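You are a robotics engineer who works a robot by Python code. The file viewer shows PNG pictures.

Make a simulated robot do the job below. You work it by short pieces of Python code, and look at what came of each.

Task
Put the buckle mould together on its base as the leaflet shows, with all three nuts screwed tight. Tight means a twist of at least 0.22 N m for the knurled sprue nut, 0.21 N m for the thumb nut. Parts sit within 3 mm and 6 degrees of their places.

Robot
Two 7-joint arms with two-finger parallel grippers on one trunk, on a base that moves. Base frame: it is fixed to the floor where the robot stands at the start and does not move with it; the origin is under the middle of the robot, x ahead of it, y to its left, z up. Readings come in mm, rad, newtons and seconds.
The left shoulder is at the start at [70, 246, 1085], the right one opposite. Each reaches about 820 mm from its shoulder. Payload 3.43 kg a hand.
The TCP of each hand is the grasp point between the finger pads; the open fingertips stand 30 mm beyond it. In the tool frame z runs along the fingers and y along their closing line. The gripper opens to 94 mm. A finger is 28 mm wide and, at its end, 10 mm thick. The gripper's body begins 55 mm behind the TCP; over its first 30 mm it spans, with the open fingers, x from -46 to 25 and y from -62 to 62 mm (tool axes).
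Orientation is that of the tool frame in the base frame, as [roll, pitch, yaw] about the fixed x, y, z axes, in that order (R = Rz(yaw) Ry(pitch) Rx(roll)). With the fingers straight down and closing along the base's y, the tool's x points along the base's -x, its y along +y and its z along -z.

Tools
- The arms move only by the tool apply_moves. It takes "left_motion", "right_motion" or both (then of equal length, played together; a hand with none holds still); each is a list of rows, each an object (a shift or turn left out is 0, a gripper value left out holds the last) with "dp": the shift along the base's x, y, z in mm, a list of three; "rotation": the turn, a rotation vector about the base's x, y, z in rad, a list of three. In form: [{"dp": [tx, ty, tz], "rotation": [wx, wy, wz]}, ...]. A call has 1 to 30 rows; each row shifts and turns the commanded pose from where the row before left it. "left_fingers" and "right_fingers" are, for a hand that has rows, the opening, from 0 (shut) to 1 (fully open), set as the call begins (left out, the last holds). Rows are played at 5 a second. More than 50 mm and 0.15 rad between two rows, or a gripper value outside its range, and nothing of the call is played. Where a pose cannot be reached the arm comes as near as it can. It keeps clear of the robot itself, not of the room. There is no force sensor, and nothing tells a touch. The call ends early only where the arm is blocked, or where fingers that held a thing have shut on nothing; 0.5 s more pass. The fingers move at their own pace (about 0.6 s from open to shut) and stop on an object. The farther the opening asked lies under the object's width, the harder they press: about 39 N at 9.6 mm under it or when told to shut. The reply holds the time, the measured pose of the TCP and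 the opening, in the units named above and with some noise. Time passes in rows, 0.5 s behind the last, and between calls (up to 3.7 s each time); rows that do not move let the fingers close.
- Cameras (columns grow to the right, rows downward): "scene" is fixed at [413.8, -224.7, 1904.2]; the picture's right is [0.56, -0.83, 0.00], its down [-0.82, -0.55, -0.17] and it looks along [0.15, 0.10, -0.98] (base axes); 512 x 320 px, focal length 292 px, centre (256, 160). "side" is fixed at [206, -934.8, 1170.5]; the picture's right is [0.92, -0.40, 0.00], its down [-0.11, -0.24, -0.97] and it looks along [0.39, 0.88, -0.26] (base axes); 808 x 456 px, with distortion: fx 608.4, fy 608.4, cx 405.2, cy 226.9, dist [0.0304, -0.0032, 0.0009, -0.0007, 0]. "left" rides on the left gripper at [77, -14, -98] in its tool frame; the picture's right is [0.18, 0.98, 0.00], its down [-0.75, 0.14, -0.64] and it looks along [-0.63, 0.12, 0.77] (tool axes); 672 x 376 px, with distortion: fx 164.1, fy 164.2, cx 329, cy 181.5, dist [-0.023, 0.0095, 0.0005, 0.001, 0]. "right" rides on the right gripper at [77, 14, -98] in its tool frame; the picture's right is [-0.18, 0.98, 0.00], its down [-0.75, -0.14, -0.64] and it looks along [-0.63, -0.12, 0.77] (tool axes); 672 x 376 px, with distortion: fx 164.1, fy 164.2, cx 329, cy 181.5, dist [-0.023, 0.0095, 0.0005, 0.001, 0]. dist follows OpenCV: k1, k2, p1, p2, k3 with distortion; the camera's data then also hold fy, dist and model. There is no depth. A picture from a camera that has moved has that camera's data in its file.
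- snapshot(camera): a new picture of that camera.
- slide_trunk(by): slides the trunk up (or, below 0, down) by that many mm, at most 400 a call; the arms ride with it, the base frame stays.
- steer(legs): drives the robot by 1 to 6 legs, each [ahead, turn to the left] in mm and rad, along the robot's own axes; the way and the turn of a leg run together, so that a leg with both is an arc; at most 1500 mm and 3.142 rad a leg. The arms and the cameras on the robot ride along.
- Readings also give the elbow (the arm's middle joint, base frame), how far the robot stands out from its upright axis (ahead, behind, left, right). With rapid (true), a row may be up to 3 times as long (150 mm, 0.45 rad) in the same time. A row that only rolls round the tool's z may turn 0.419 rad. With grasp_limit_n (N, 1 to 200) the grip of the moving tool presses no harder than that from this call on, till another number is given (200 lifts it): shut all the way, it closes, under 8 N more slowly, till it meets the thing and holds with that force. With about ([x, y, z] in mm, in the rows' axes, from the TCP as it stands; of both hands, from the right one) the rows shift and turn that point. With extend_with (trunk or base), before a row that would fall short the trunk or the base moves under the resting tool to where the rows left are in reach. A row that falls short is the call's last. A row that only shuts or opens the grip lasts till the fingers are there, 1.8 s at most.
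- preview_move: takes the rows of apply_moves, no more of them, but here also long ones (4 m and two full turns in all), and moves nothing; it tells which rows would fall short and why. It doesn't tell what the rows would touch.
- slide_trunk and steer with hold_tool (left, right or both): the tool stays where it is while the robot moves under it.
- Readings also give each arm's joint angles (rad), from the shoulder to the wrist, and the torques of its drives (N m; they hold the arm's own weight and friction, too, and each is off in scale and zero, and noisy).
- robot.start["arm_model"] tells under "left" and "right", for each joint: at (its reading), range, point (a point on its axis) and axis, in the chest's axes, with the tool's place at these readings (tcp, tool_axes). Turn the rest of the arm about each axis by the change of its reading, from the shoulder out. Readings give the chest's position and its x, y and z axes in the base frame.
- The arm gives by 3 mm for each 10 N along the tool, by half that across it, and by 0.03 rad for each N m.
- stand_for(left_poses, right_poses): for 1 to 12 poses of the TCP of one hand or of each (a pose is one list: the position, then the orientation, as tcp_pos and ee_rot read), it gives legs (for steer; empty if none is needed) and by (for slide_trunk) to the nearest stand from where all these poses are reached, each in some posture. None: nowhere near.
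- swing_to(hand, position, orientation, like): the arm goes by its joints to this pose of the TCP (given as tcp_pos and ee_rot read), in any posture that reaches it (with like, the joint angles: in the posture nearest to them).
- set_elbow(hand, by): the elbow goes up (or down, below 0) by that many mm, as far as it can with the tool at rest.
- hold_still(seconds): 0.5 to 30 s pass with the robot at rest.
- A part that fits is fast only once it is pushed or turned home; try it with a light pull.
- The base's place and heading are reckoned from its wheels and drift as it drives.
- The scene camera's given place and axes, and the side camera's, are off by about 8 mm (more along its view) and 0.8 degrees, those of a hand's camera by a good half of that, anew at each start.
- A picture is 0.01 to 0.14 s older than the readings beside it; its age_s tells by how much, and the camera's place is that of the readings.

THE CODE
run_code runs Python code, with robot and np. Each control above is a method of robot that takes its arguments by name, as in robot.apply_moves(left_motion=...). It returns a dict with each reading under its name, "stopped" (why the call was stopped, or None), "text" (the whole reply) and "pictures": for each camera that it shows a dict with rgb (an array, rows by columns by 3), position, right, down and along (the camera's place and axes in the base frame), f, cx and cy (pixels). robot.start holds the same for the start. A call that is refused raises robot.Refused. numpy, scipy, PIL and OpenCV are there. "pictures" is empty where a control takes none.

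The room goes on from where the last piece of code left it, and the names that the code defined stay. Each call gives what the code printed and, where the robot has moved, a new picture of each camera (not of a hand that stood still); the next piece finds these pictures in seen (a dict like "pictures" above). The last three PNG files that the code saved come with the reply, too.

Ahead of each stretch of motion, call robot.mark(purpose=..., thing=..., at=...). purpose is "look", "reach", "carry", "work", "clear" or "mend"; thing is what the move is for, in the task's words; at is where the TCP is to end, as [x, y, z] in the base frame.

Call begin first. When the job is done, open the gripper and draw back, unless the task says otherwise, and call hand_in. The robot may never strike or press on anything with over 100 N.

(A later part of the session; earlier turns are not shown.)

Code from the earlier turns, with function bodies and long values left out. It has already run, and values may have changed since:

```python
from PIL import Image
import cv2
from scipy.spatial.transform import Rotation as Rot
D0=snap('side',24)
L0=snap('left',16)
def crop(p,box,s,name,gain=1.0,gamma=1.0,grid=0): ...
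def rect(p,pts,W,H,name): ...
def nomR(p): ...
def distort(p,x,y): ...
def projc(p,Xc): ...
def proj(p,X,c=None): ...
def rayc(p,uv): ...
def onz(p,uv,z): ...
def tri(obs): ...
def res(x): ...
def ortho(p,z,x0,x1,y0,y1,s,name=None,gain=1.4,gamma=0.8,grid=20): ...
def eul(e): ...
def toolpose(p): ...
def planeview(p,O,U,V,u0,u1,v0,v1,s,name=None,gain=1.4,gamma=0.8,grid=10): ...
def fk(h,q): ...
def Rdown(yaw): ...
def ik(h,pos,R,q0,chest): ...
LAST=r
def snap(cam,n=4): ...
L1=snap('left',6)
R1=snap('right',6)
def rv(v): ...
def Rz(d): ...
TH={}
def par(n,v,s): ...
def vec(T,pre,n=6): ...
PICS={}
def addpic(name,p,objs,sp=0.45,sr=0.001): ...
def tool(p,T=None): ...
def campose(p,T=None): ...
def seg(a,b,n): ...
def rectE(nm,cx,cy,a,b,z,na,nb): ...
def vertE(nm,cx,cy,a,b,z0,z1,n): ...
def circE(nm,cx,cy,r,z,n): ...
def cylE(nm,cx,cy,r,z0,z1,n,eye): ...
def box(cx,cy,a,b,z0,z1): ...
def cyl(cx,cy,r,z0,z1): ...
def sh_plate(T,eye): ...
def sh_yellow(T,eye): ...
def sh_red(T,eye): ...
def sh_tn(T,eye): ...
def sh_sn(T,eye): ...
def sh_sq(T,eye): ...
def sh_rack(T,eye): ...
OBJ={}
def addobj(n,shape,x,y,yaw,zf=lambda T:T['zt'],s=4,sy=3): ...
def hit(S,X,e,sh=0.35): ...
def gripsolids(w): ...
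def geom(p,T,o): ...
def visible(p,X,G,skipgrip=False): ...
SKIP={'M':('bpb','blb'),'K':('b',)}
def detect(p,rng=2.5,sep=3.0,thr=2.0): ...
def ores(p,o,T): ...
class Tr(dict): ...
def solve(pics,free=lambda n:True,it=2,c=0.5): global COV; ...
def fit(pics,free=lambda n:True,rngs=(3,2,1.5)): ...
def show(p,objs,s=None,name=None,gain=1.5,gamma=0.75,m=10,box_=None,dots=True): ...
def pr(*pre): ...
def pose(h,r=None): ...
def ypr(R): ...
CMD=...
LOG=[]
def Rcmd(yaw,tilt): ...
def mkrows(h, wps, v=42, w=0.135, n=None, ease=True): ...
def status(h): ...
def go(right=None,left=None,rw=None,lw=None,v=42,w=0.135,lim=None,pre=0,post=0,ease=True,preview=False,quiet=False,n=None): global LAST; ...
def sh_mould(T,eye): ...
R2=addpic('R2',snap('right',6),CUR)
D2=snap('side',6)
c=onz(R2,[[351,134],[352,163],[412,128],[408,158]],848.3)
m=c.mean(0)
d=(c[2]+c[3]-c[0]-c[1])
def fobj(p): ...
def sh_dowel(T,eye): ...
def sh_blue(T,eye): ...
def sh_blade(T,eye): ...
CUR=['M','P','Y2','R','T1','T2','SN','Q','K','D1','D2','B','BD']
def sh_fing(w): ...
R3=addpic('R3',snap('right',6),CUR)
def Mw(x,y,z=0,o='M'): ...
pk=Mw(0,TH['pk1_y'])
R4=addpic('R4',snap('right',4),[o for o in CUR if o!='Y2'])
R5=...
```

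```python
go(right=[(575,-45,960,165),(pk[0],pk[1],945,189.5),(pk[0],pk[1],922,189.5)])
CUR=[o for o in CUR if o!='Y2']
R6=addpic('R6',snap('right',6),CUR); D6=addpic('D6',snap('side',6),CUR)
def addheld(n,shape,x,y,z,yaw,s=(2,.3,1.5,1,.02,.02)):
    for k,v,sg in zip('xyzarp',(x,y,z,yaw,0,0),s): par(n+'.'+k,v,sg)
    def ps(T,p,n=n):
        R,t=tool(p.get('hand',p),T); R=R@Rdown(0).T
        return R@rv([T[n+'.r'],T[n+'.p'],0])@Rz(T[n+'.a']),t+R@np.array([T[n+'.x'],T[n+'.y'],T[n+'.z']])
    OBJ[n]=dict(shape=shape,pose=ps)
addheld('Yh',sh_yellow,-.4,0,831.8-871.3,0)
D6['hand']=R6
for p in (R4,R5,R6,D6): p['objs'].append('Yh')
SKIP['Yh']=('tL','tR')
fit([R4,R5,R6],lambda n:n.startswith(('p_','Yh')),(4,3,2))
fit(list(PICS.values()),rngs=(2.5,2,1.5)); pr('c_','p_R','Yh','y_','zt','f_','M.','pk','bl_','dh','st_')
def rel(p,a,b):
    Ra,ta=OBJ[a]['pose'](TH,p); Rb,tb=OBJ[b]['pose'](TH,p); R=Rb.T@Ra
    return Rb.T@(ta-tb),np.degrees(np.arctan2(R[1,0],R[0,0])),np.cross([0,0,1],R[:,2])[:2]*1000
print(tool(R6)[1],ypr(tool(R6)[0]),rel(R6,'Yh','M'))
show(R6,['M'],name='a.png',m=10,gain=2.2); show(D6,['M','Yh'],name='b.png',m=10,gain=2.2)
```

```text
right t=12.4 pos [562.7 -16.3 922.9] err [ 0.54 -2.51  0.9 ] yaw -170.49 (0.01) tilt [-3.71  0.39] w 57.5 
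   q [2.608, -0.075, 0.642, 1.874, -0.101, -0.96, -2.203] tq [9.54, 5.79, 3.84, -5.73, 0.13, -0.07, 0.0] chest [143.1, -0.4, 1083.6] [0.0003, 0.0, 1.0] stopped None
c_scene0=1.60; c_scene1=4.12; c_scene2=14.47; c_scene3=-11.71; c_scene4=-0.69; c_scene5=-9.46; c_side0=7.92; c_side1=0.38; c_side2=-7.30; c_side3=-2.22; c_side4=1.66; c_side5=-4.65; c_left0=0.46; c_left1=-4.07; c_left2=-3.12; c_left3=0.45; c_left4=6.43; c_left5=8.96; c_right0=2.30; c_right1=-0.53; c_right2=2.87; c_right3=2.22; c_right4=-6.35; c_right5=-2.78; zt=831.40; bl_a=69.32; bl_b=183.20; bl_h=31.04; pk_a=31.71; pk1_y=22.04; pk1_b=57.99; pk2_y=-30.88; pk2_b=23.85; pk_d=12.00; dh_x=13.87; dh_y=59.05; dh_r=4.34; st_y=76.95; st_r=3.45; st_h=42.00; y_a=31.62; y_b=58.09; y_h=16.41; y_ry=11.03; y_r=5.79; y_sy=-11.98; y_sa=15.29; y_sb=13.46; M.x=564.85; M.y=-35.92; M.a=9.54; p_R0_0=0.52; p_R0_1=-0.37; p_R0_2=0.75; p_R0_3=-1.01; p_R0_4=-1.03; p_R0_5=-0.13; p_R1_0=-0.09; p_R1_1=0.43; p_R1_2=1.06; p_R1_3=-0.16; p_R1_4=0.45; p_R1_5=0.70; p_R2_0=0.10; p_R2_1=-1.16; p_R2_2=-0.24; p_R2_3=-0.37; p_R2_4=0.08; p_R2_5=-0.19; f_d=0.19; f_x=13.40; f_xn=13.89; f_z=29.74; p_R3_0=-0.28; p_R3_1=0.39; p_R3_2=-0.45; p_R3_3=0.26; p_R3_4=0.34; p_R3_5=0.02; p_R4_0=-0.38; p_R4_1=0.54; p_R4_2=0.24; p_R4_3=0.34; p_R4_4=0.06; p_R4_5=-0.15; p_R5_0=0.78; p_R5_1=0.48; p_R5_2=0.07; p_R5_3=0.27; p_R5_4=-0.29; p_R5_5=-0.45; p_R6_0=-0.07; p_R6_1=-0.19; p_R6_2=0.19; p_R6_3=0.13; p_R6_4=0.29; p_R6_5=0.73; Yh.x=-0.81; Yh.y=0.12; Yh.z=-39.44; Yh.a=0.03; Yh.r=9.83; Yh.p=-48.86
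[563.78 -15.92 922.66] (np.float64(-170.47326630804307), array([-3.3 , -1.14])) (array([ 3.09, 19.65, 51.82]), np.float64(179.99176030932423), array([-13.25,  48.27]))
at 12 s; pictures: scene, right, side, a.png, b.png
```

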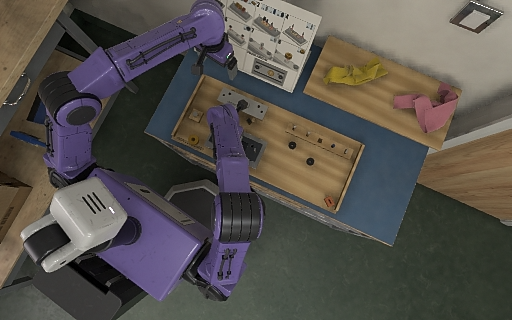

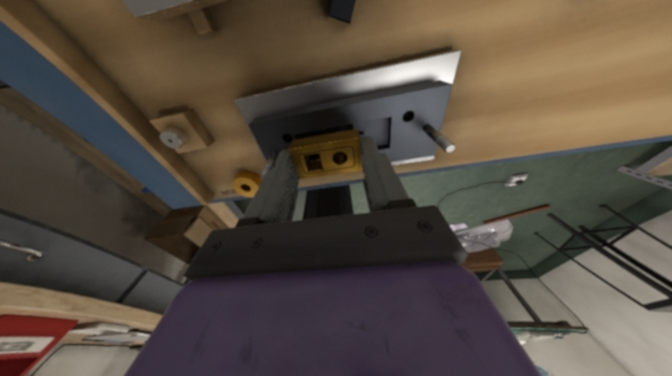

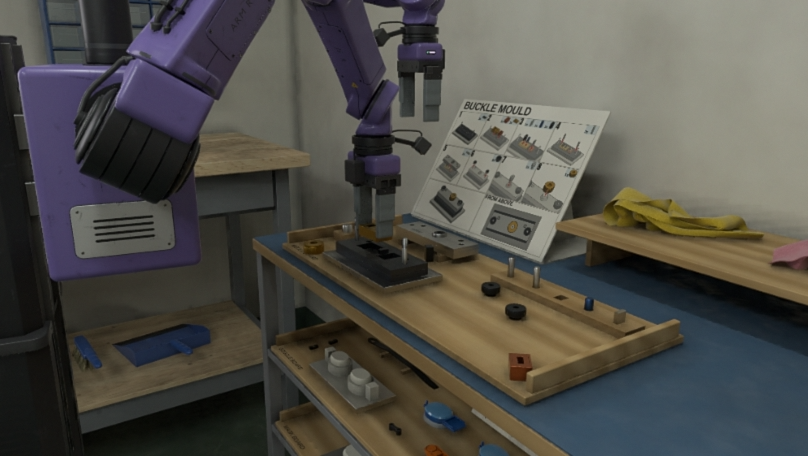

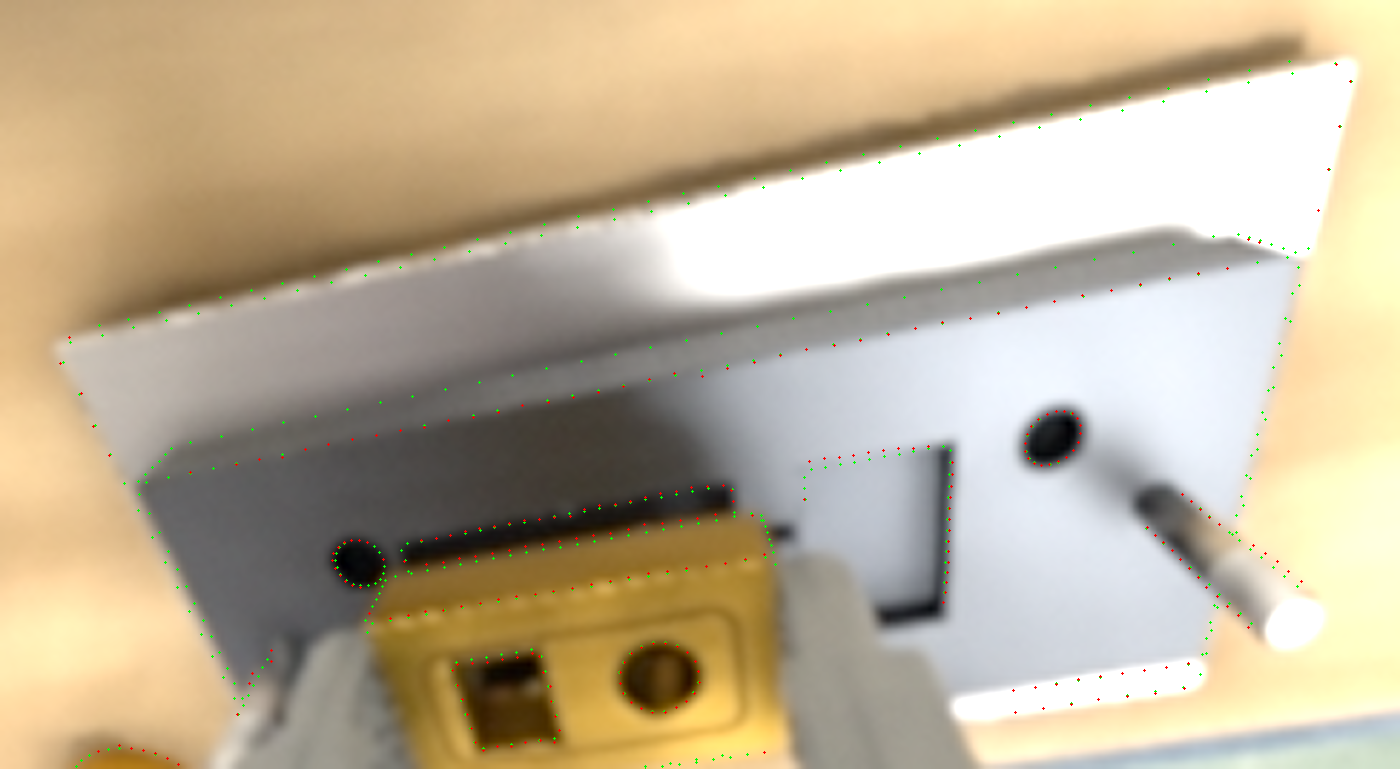

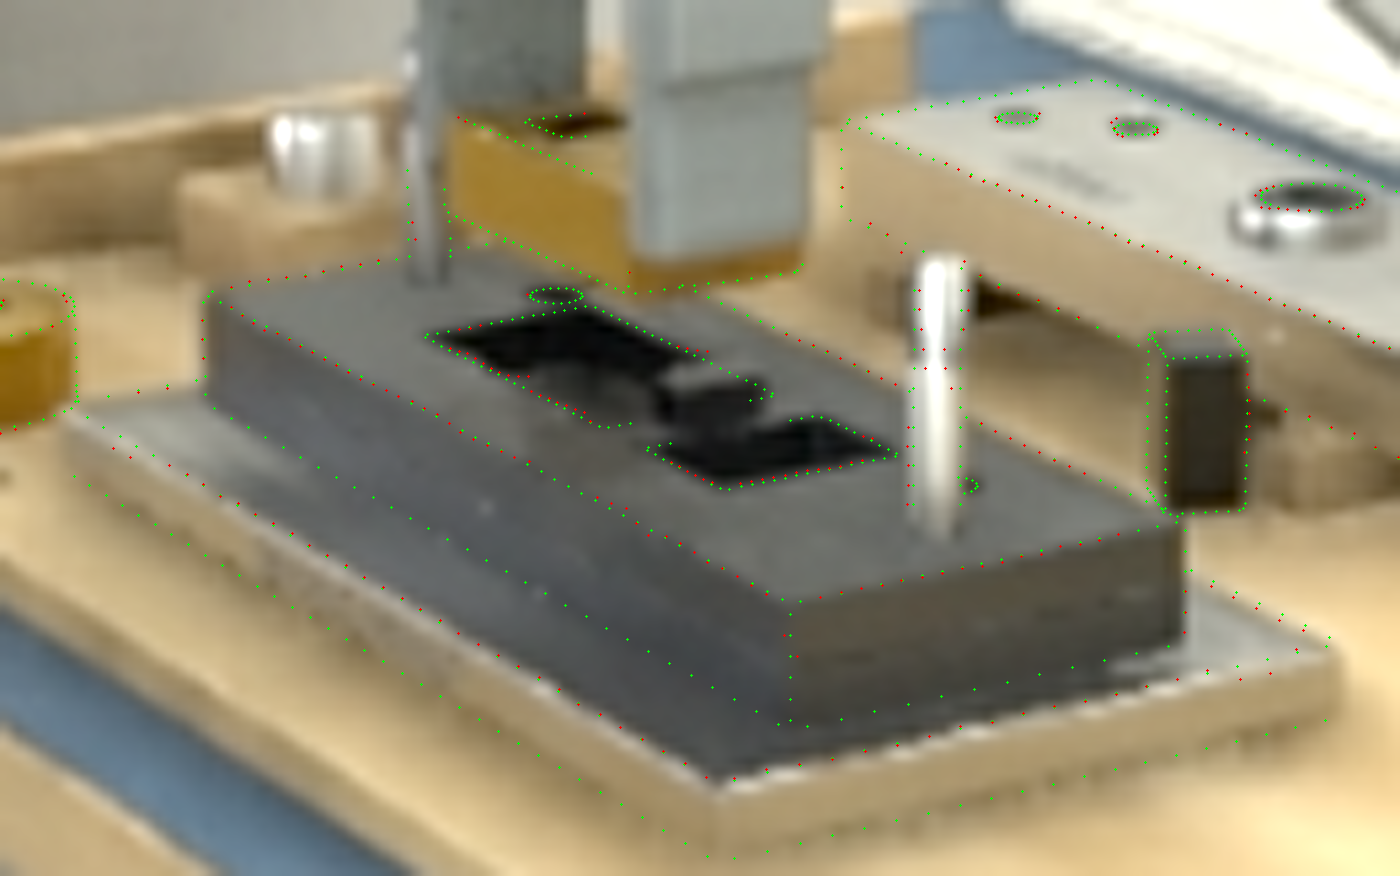

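```python
# symmetry of a strong straight edge (gripper body against the leaflet / tray) under several gammas
def esf(p,xs,y0,y1):
    for gm in (0.5,1,1.5,2.2):
        a=(p['f32'].mean(-1)/255)**gm; sk=[];sd=[]
        for x in xs:
            c=a[y0:y1,x]; g=np.abs(np.diff(c)); j=g.argmax()
            if j<4 or j>len(g)-5: continue
            g=g[j-3:j+4]; s=np.arange(7); m=(g*s).sum()/g.sum(); v=(g*(s-m)**2).sum()/g.sum(); sk.append((g*(s-m)**3).sum()/g.sum()/v**1.5); sd.append(v**.5)
        print(p['cam'],gm,np.mean(sk).round(3),np.mean(sd).round(2),len(sk))
esf(L0,range(305,372),210,235); esf(L1,range(265,372),210,235); esf(R1,range(285,385),200,230)
def prep(p,gm=1.0): p['img']=cv2.GaussianBlur((np.maximum(p['f32'],0)/100)**gm*100/gm,(0,0),0.5)
for k in 'rp': par('Yh.'+k,0,0.002)
for gm in (2.2,1.5,1.0):
    for p in PICS.values(): prep(p,gm)
    fit(list(PICS.values()),rngs=(2,1.5))
    r=np.concatenate([ores(p,o,TH) for p in PICS.values() for o in p['obs']])
    print(gm,len(r),np.median(np.abs(r)).round(3)); pr('c_r','Yh','y_','zt','f_','M.','pk','bl_','dh','st_','dw','tn_r','bu','bd'); print(rel(R6,'Yh','M'))
```

```text
left 0.5 0.083 1.19 67
left 1 -0.002 1.19 67
left 1.5 -0.228 1.22 66
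left 2.2 -0.276 1.22 64
left 0.5 0.029 1.17 107
left 1 -0.103 1.16 103
left 1.5 -0.261 1.18 98
left 2.2 -0.292 1.17 93
right 0.5 0.047 1.37 77
right 1 0.023 1.37 77
right 1.5 -0.001 1.37 76
right 2.2 -0.041 1.37 76
2.2 5550 0.131
c_right0=2.03; c_right1=-0.39; c_right2=1.64; c_right3=-0.86; c_right4=-4.95; c_right5=-3.47; zt=831.96; bl_a=69.70; bl_b=183.82; bl_h=31.95; pk_a=33.28; pk1_y=21.60; pk1_b=59.23; pk2_y=-31.57; pk2_b=24.79; pk_d=12.00; dh_x=14.09; dh_y=59.05; dh_r=5.52; st_y=76.95; st_r=2.85; st_h=42.00; y_a=31.90; y_b=57.84; y_h=17.34; y_ry=10.99; y_r=6.42; y_sy=-12.04; y_sa=16.40; y_sb=14.52; tn_r=13.99; M.x=564.85; M.y=-35.88; M.a=9.61; f_d=0.54; f_x=14.33; dw_r=5.08; dw_top=42.98; bu_r=6.10; bu_top=26.79; bd_a=16.35; bd_b=6.06; f_xn=13.38; f_z=29.74; Yh.x=-0.83; Yh.y=-0.11; Yh.z=-39.96; Yh.a=0.05; Yh.r=-0.10; Yh.p=0.45
(array([ 3.15, 19.65, 50.76]), np.float64(179.96859417802457), array([-3.44, -1.04]))
1.5 6252 0.139
c_right0=2.16; c_right1=-0.39; c_right2=2.11; c_right3=0.53; c_right4=-5.60; c_right5=-3.20; zt=831.80; bl_a=69.58; bl_b=183.34; bl_h=31.61; pk_a=32.55; pk1_y=21.88; pk1_b=58.94; pk2_y=-31.03; pk2_b=24.74; pk_d=12.00; dh_x=13.98; dh_y=58.94; dh_r=5.09; st_y=77.02; st_r=2.87; st_h=42.00; y_a=32.09; y_b=58.04; y_h=16.98; y_ry=11.00; y_r=6.23; y_sy=-11.99; y_sa=15.99; y_sb=14.13; tn_r=13.89; M.x=564.80; M.y=-36.05; M.a=9.65; f_d=0.45; f_x=14.01; dw_r=5.03; dw_top=42.48; bu_r=5.75; bu_top=26.58; bd_a=16.38; bd_b=6.00; f_xn=13.54; f_z=29.75; Yh.x=-1.09; Yh.y=-0.06; Yh.z=-39.71; Yh.a=0.27; Yh.r=-0.06; Yh.p=-0.56
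(array([ 3.48, 19.88, 51.2 ]), np.float64(-179.84846055956115), array([-3.51, -0.08]))
1.0 6521 0.159
c_right0=2.25; c_right1=-0.43; c_right2=2.59; c_right3=1.88; c_right4=-6.07; c_right5=-3.04; zt=831.47; bl_a=69.48; bl_b=183.28; bl_h=31.36; pk_a=32.06; pk1_y=21.95; pk1_b=58.42; pk2_y=-30.95; pk2_b=24.17; pk_d=12.00; dh_x=13.93; dh_y=59.00; dh_r=4.72; st_y=77.08; st_r=3.37; st_h=42.00; y_a=32.04; y_b=58.06; y_h=16.69; y_ry=10.91; y_r=6.03; y_sy=-12.06; y_sa=15.63; y_sb=13.80; tn_r=13.87; M.x=564.81; M.y=-35.98; M.a=9.59; f_d=0.29; f_x=13.67; dw_r=4.99; dw_top=42.33; bu_r=5.51; bu_top=26.31; bd_a=16.34; bd_b=5.92; f_xn=13.72; f_z=29.74; Yh.x=-1.31; Yh.y=0.09; Yh.z=-39.59; Yh.a=0.12; Yh.r=0.14; Yh.p=-1.30
(array([ 3.66, 19.71, 51.67]), np.float64(-179.94072278596474), array([-3.62,  0.72]))
at 12 s; pictures: none, as the robot has not moved
```

```python
def addpic(name,p,objs,sp=0.45,sr=0.001):
    p['name']=name; p['objs']=list(objs); h=p['cam']
    if h in('left','right'):
        Rt,tt=toolpose(p); rd=p['read']
        R2_=eul(rd[h+'_ee_rot']); t2=np.array(rd[h+'_tcp_pos'])
        p['Tm']=(Rot.from_matrix(np.stack([Rt,R2_])).mean().as_matrix(),(tt+t2)/2); p['w']=rd[h+'_width']
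        for i in range(6): par(f'p_{name}_{i}',0,sp if i<3 else sr)
    prep(p); PICS[name]=p; return p
NP=[10]
def look(h,extra=(),side=False,n=4,fingers=False):
    NP[0]+=1; nm=h[0].upper()+str(NP[0]); p=addpic(nm,snap(h,n),CUR+list(extra)); ps=[p]
    if fingers: fobj(p)
    if side:
        d=addpic('D'+str(NP[0]),snap('side',n),CUR+list(extra)); d['hand']=p; p['side']=d
    fit(ps,lambda k:k.startswith('p_'+nm+'_'),(3,2,1.5))
    if side: detect(p['side'],1.5)
    R,t=tool(p); print(nm,'tool',t,'yaw %.2f'%ypr(R)[0],ypr(R)[1],'vs cmd',t-CMD[h]['p'],'dev',vec(TH,'p_'+nm+'_')*[1,1,1,1e3,1e3,1e3])
    return p
def relm(h,dx,dy,dz,dyaw=0,frame=None):
    c=CMD[h]; return tuple(c['p']+Rz(TH['M.a'] if frame is None else frame)@np.array([dx,dy,dz],float))+(c['yaw']+dyaw,)
robot.mark(purpose='carry',thing='yellow insert',at=[561,-14,893])
go(right=[relm('right',-3.2,2.0,-8),relm('right',-3.3,2.1,-16.5)],v=10,post=1)
p=look('right',['Yh'],True,6); print(rel(p,'Yh','M'))
show(p,['M'],name='a.png',m=10,gain=1.8); show(p['side'],['M','Yh'],name='b.png',m=10,gain=2.2); show(p,['Yh'],name='c.png',m=14,gain=2.5)
```

```text
right t=13.5 pos [558.7 -13.8 904.9] err [ 0.15 -1.53 -0.6 ] yaw -170.60 (-0.10) tilt [-1.73  0.73] w 57.5 
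   q [2.583, -0.101, 0.637, 1.885, -0.126, -0.904, -2.199] tq [9.08, 5.13, 3.77, -5.52, -0.04, 0.09, -0.01] chest [143.2, -0.4, 1083.6] [0.0003, -0.0001, 1.0] stopped None
R11 tool [560.13 -13.16 905.53] yaw -170.56 [-1.44 -1.08] vs cmd [ 1.58 -0.9   0.03] dev [ 0.76  0.1   0.39 -0.01 -0.63  0.55]
(array([ 0.53, 23.11, 34.47]), np.float64(179.96973608530845), array([-1.74,  0.47]))
at 13 s; pictures: scene, right, side, a.png, b.png, c.png
```

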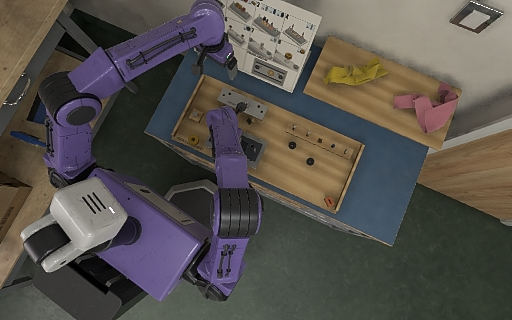

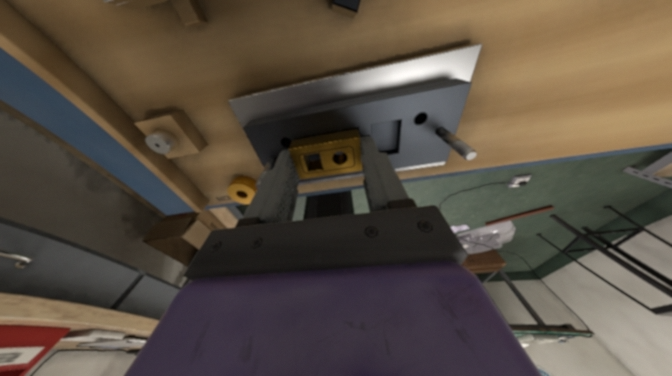

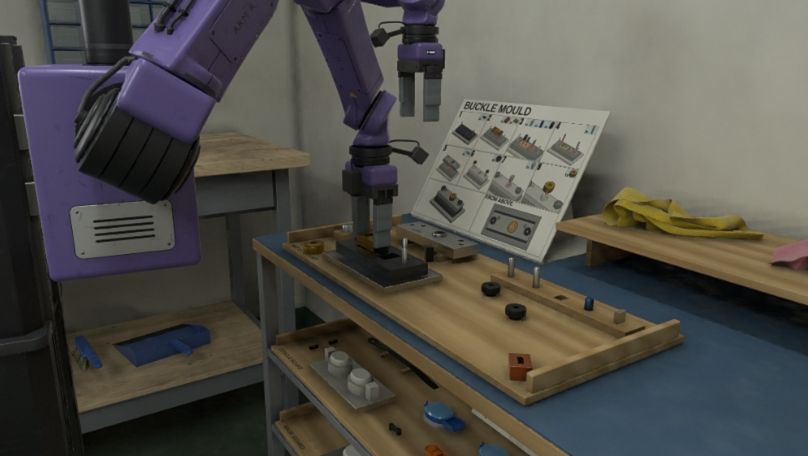

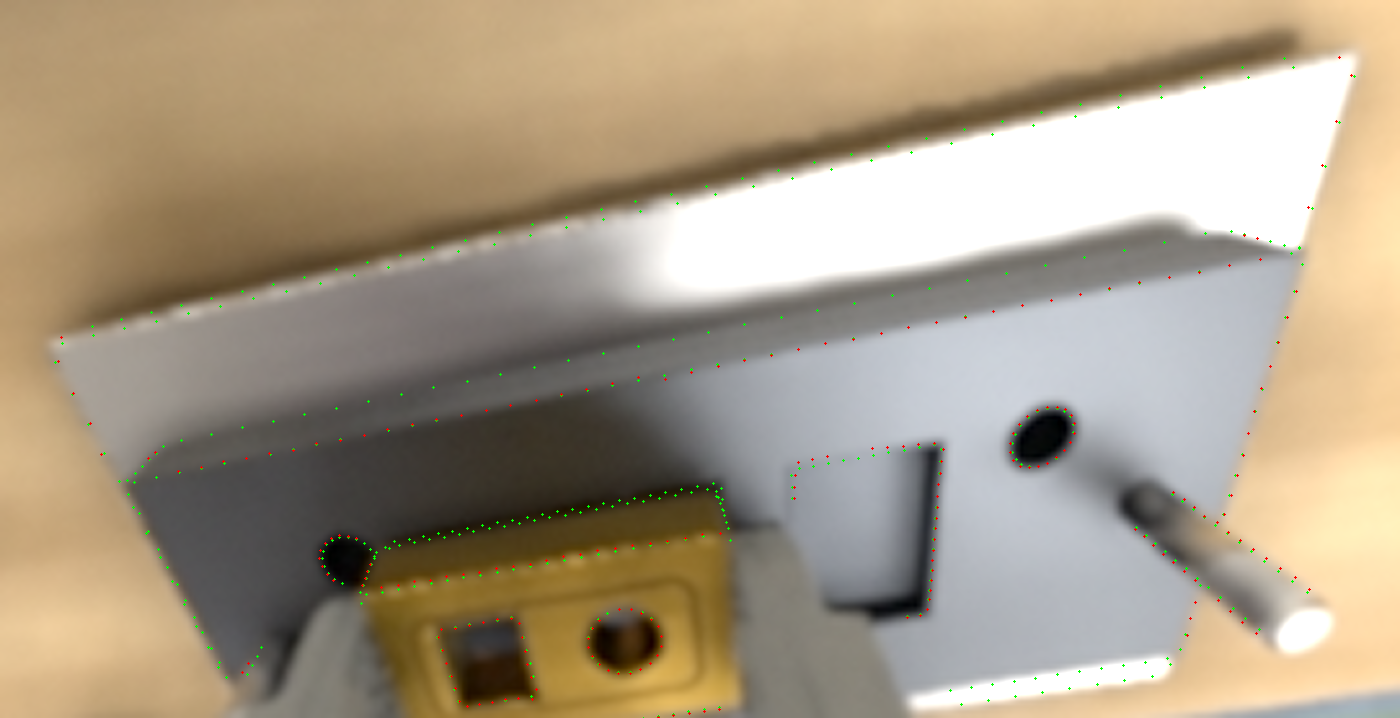

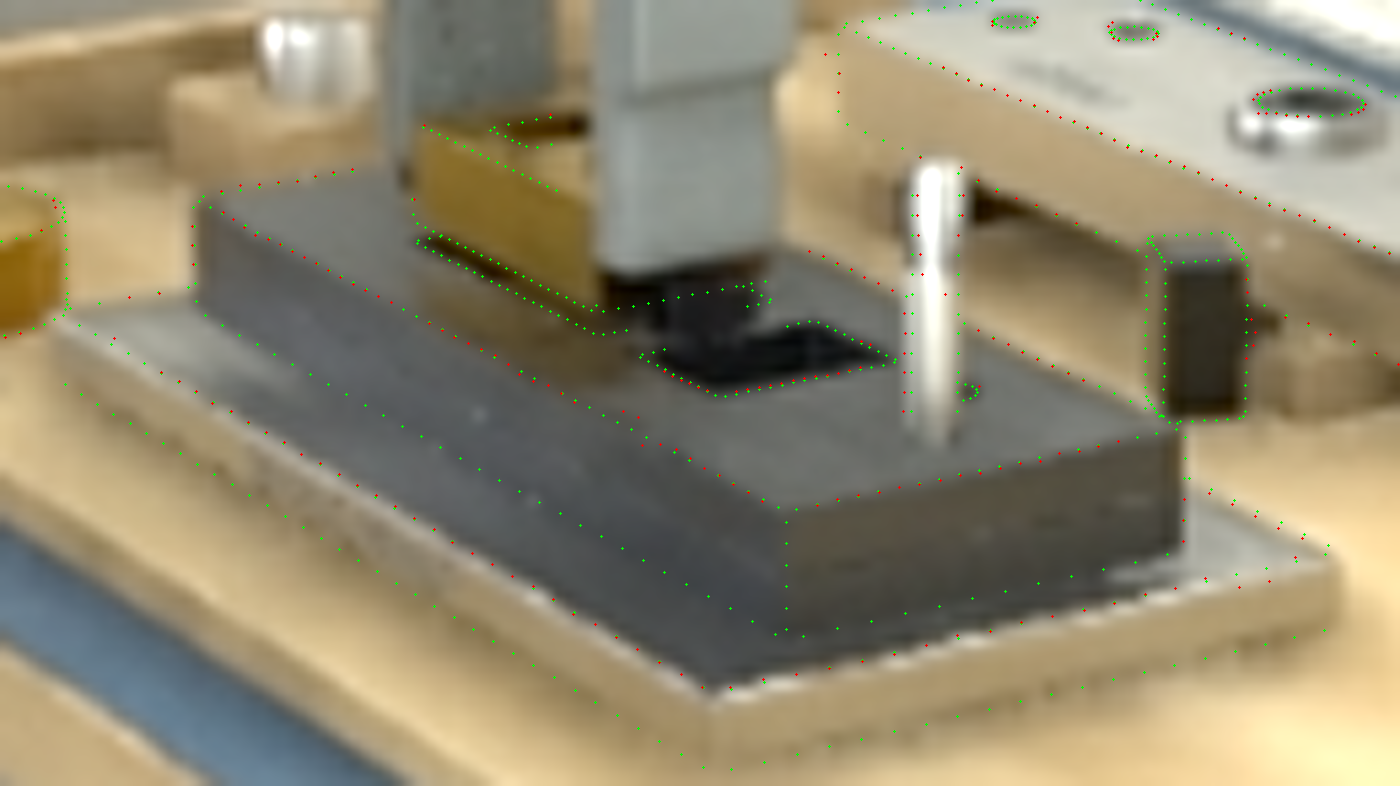

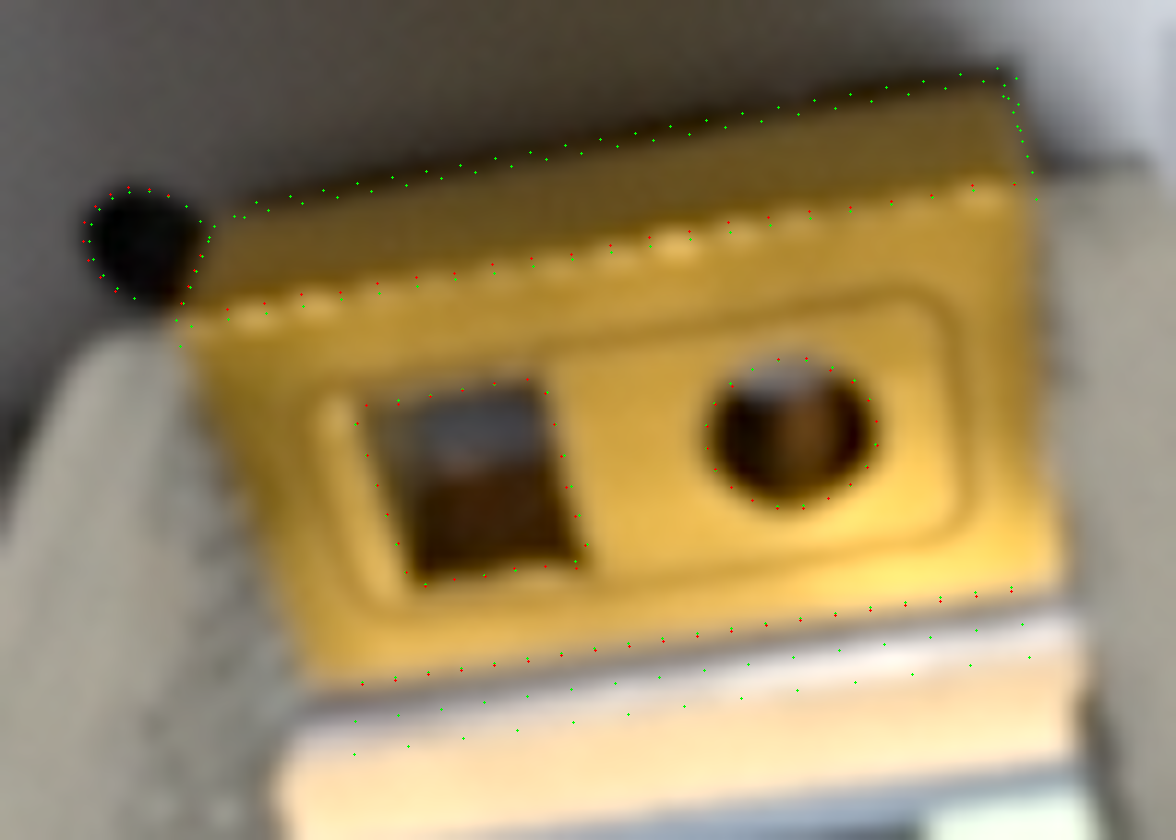

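```python
go(right=[relm('right',-0.6,-1.3,-2),relm('right',-0.6,-1.3,-9)],v=4)
p=look('right',['Yh'],True,4); print(rel(p,'Yh','M'))
show(p,['M'],name='a.png',m=10,gain=1.8); show(p['side'],['M','Yh'],name='b.png',m=10,gain=2.2)
```

```text
right t=14.5 pos [559.8 -13.4 901.3] err [1.62 0.25 4.8 ] yaw -170.55 (-0.05) tilt [-12.26  -3.05] w 57.5 
   q [2.576, -0.112, 0.632, 1.883, -0.134, -0.899, -2.196] tq [6.31, 3.59, 2.52, -3.74, 0.22, 0.31, 0.02] chest [142.6, -0.4, 1084.6] [-0.0008, 0.0001, 1.0] stopped None
R12 tool [559.96 -14.1  901.91] yaw -170.55 [-11.92  -4.21] vs cmd [ 1.78 -0.45  5.41] dev [-0.17 -0.1   0.5   0.29 -0.27  0.83]
(array([ 0.26, 21.8 , 30.86]), np.float64(179.973841808754), array([-12.59,  -0.87]))
at 14 s; pictures: scene, right, side, a.png, b.png
```

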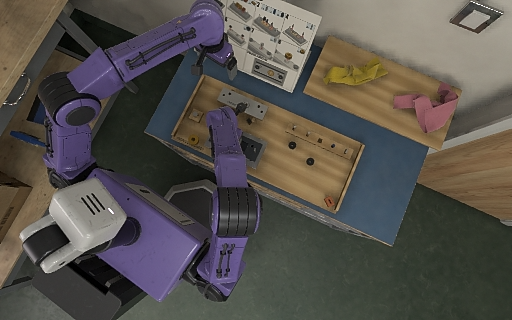

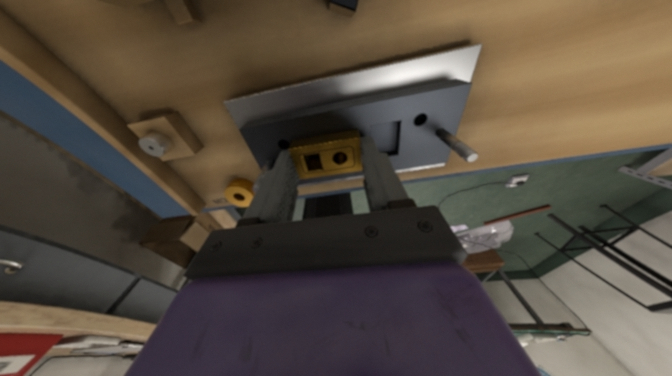

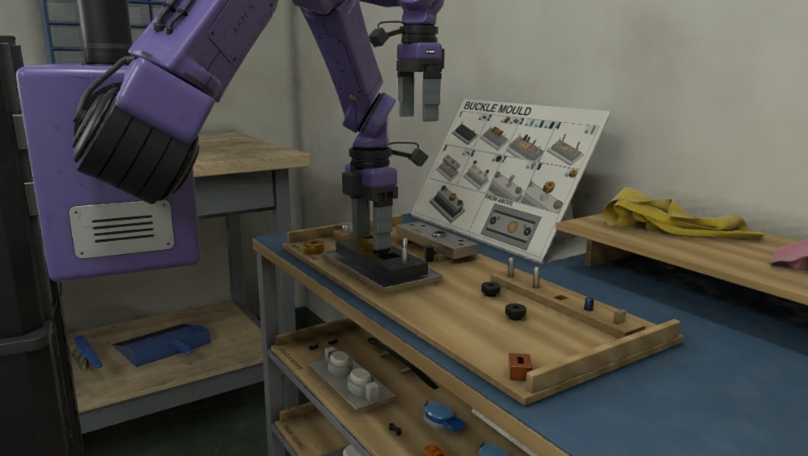

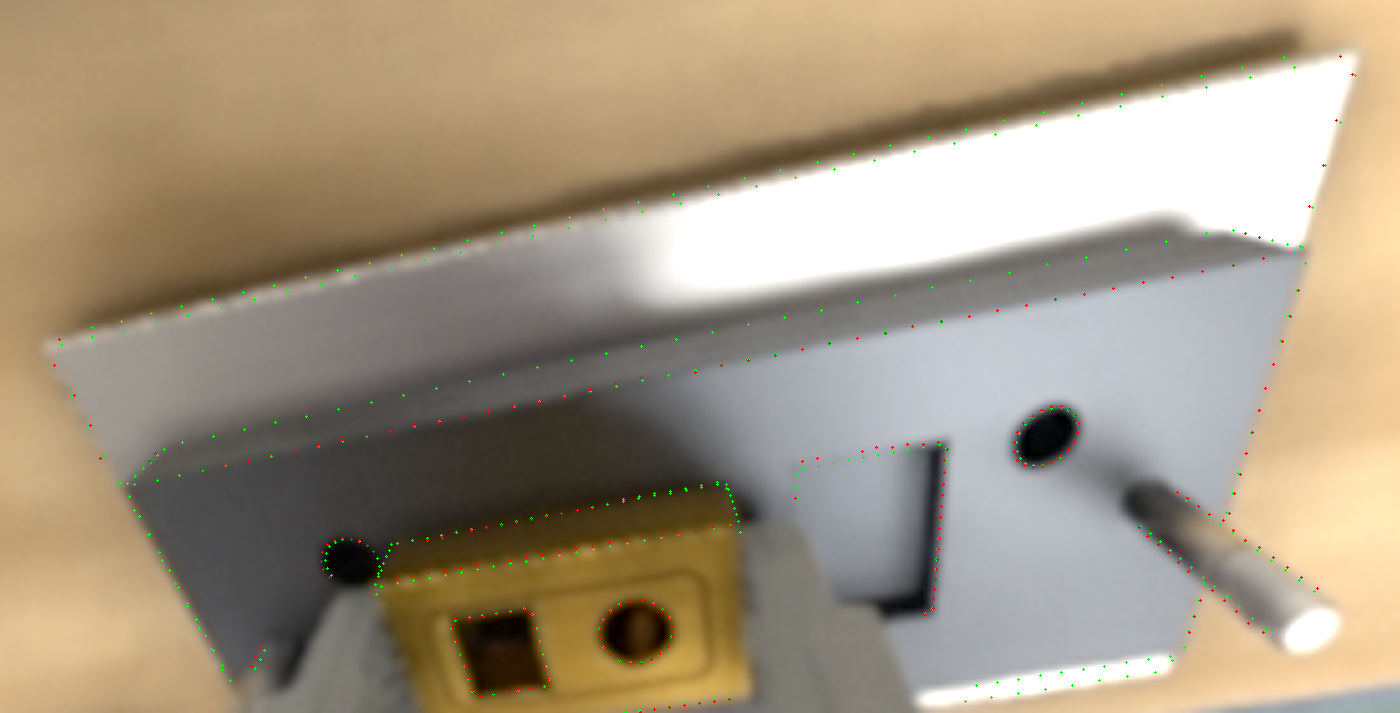

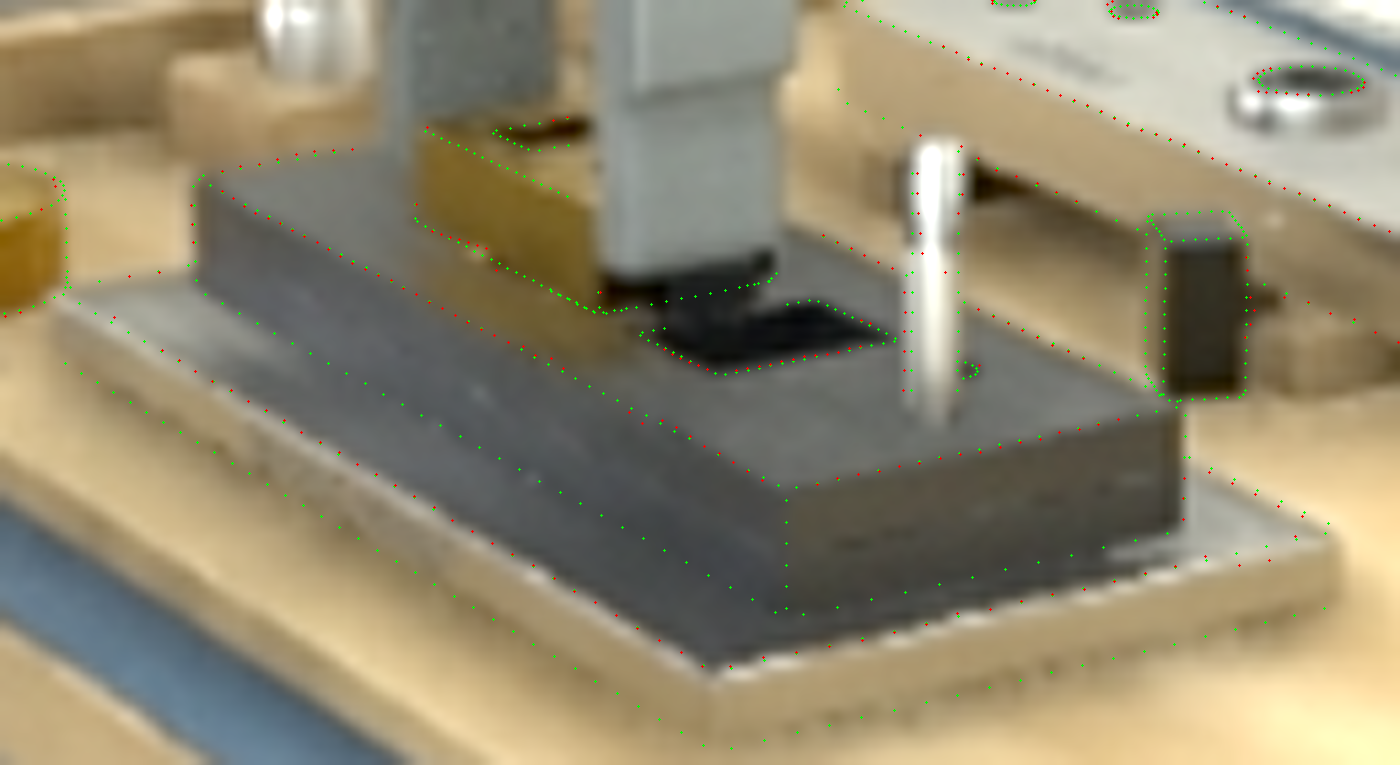

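```python
def wrench(h,a,b,dz=39):
    q=np.array(b[h+'_joint angles']); R,t,P_,A=fk(h,q); c=t+R[:,2]*dz
    J=np.hstack([np.cross(A,c-P_)/1000,A]); d=np.array(a[h+'_joint torques'])-np.array(b[h+'_joint torques'])
    W=1/np.array([.5,.5,.3,.3,.08,.08,.06]); S=np.array([15,15,30,.4,.4,.4])
    return np.linalg.lstsq(np.vstack([J*W[:,None],np.diag(1/S)]),np.r_[d*W,np.zeros(6)],rcond=None)[0]
print(wrench('right',LOG[-2][1],LOG[-1][1])); FREE=LOG[-2][1]
robot.mark(purpose='work',thing='yellow insert',at=[560,-13,894])
go(right=[relm('right',0,0.2,3.5),relm('right',0,1.3,3.5),relm('right',0,1.1,0)],v=2,ease=False)
print(wrench('right',FREE,LAST))
p=look('right',['Yh'],False,4); print(rel(p,'Yh','M'))
show(p,['M'],name='a.png',m=10,gain=1.8)
```

```text
[-0.98  0.58  8.69 -0.38 -0.3   0.06]
right t=15.7 pos [559.8 -13.3 901.2] err [ 1.8  -0.73  4.7 ] yaw -170.60 (-0.10) tilt [-11.93  -5.02] w 57.5 
   q [2.576, -0.113, 0.634, 1.881, -0.134, -0.901, -2.194] tq [5.94, 3.27, 3.4, -3.76, 0.42, 0.58, 0.15] chest [142.8, -0.7, 1084.5] [-0.0006, -0.0002, 1.0] stopped None
[-0.28 -1.64  9.42 -0.16 -0.15  0.17]
R13 tool [559.88 -14.1  901.82] yaw -170.56 [-12.74  -5.59] vs cmd [ 1.89 -1.54  5.32] dev [-0.19 -0.15  0.5   0.26 -0.25  1.13]
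(array([ 0.23, 21.76, 30.77]), np.float64(179.969186999733), array([-13.63,  -2.1 ]))
at 16 s; pictures: scene, side, a.png
```

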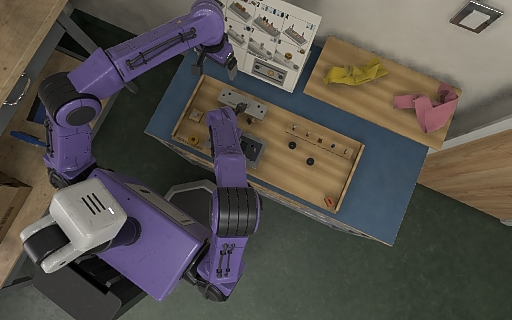

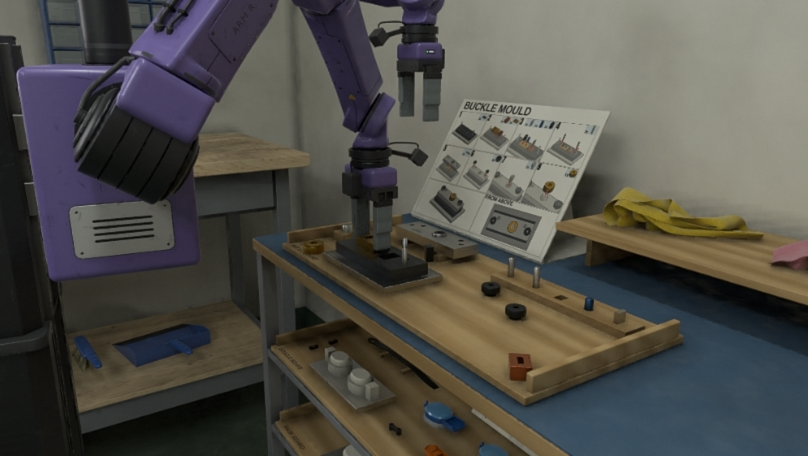

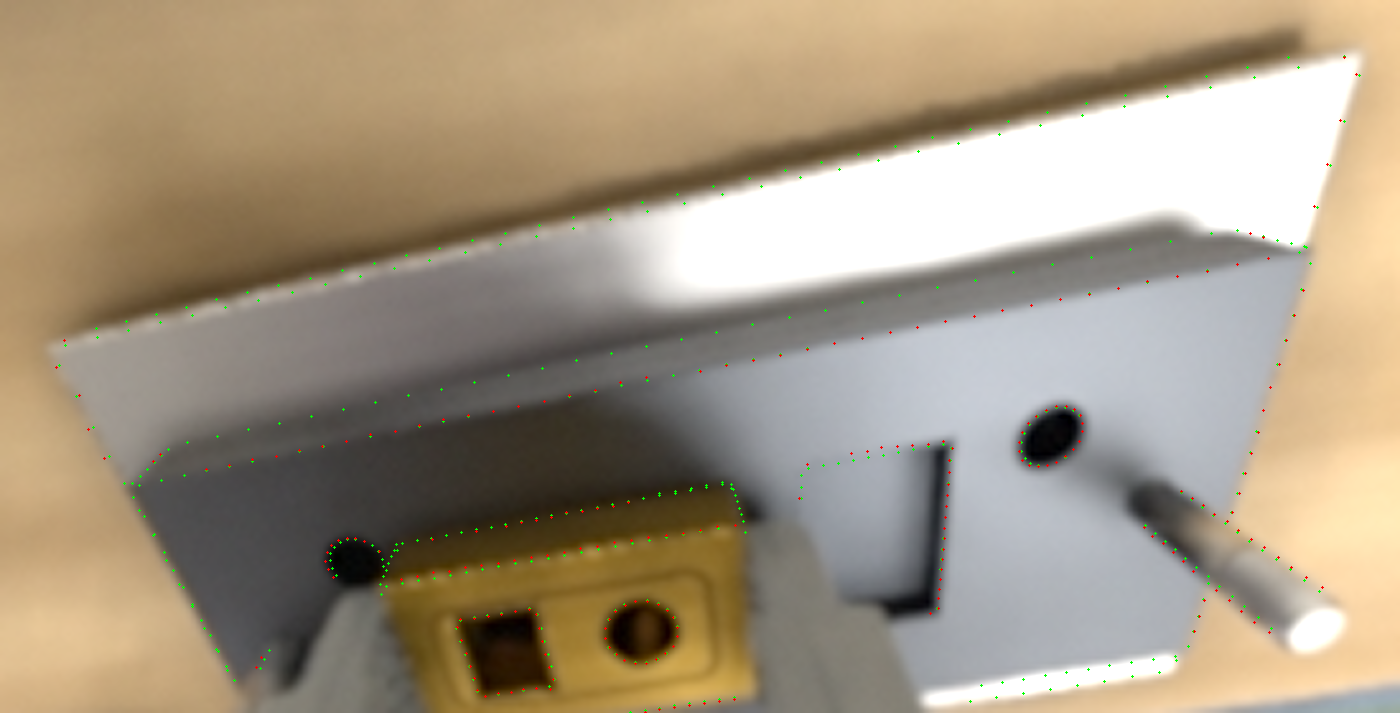

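```python
def mview(p,z,x0,x1,y0,y1,s,name=None,o='M',gain=2.0,gamma=0.7,grid=10):
    # up = +x, left = +y ; labels are -y and -x
    R,t=OBJ[o]['pose'](TH,p); return planeview(p,t+R[:,2]*z,-R[:,1],-R[:,0],-y1,-y0,-x1,-x0,s,name,gain,gamma,grid)
fit(list(PICS.values()),rngs=(1.5,1.5)); pr('c_r','Yh','y_','zt','f_','M.','pk','bl_','dh','st_'); print(rel(p,'Yh','M'))
H=TH['bl_h']
Image.fromarray(np.vstack([mview(R6,H,0,25,-70,70,10,gain=2.5),mview(p,rel(p,'Yh','M')[0][2]+TH['y_h'],-22,25,-70,70,10),mview(p,H,0,25,-70,70,10,gain=2.5),mview(L0,H,-22,25,-70,70,10)])).save('a.png')
```

```text
c_right0=2.27; c_right1=-0.37; c_right2=2.72; c_right3=2.73; c_right4=-6.29; c_right5=-3.51; zt=831.17; bl_a=69.37; bl_b=183.78; bl_h=31.39; pk_a=32.24; pk1_y=21.85; pk1_b=58.47; pk2_y=-31.13; pk2_b=24.22; pk_d=12.00; dh_x=13.93; dh_y=59.01; dh_r=4.85; st_y=77.09; st_r=3.73; st_h=42.00; y_a=32.51; y_b=57.99; y_h=16.64; y_ry=10.83; y_r=5.99; y_sy=-12.15; y_sa=15.58; y_sb=13.57; M.x=564.77; M.y=-35.71; M.a=9.54; f_d=0.26; f_x=13.64; f_xn=13.76; f_z=29.75; Yh.x=-1.48; Yh.y=0.20; Yh.z=-39.38; Yh.a=-0.09; Yh.r=0.23; Yh.p=-2.59
(array([ 0.26, 21.42, 31.04]), np.float64(179.78789318491104), array([-13.66,  -0.38]))
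at 16 s; pictures: a.png
```

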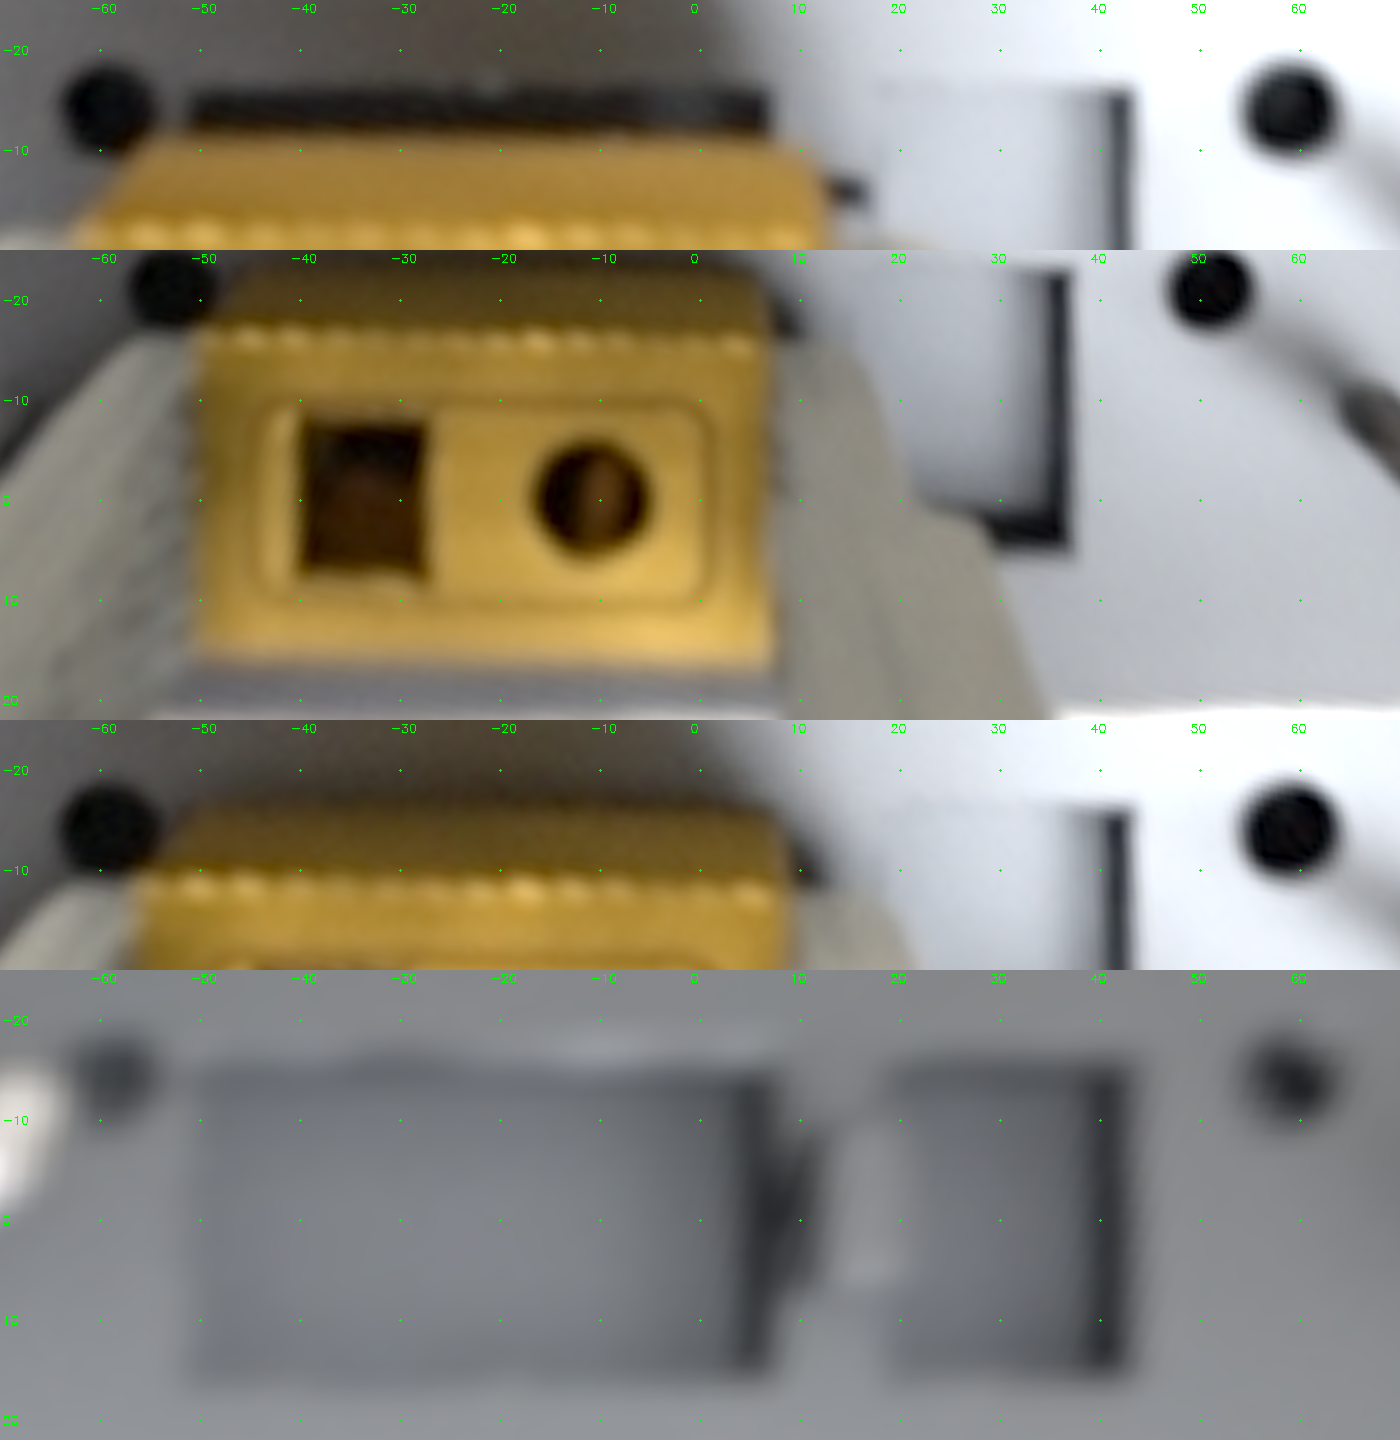

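```python
robot.mark(purpose='mend',thing='yellow insert',at=[560,-13.5,902])
go(right=[relm('right',-0.2,-0.6,5.4)],v=3,ease=False,post=1)
p=look('right',['Yh'],True,6); print(rel(p,'Yh','M'))
Image.fromarray(np.vstack([mview(R6,H,0,25,-70,70,10,gain=2.5),mview(p,rel(p,'Yh','M')[0][2]+TH['y_h'],-22,25,-70,70,10),mview(p,H,0,25,-70,70,10,gain=2.5)])).save('a.png')
Image.fromarray(np.hstack([crop(D0,(350,225,405,270),12,None,3,0.7),crop(p['side'],(350,225,405,270),12,None,3,0.7)])).save('b.png')
```

```text
right t=16.6 pos [556.9 -13.9 901.2] err [-1.   -0.71 -0.7 ] yaw -170.60 (-0.10) tilt [-1.9   1.71] w 57.5 
   q [2.58, -0.099, 0.637, 1.892, -0.134, -0.897, -2.197] tq [9.11, 6.06, 3.6, -6.22, 0.04, 0.01, -0.01] chest [143.8, -0.3, 1084.7] [0.0002, 0.0, 1.0] stopped None
R14 tool [558.6  -14.2  902.74] yaw -170.60 [-1.93  0.57] vs cmd [ 0.71 -1.01  0.84] dev [0.42 0.25 0.63 0.6  0.16 0.48]
(array([-1.08, 21.96, 32.19]), np.float64(179.75745529759462), array([-2.03,  3.47]))
at 17 s; pictures: scene, side, a.png, b.png
```

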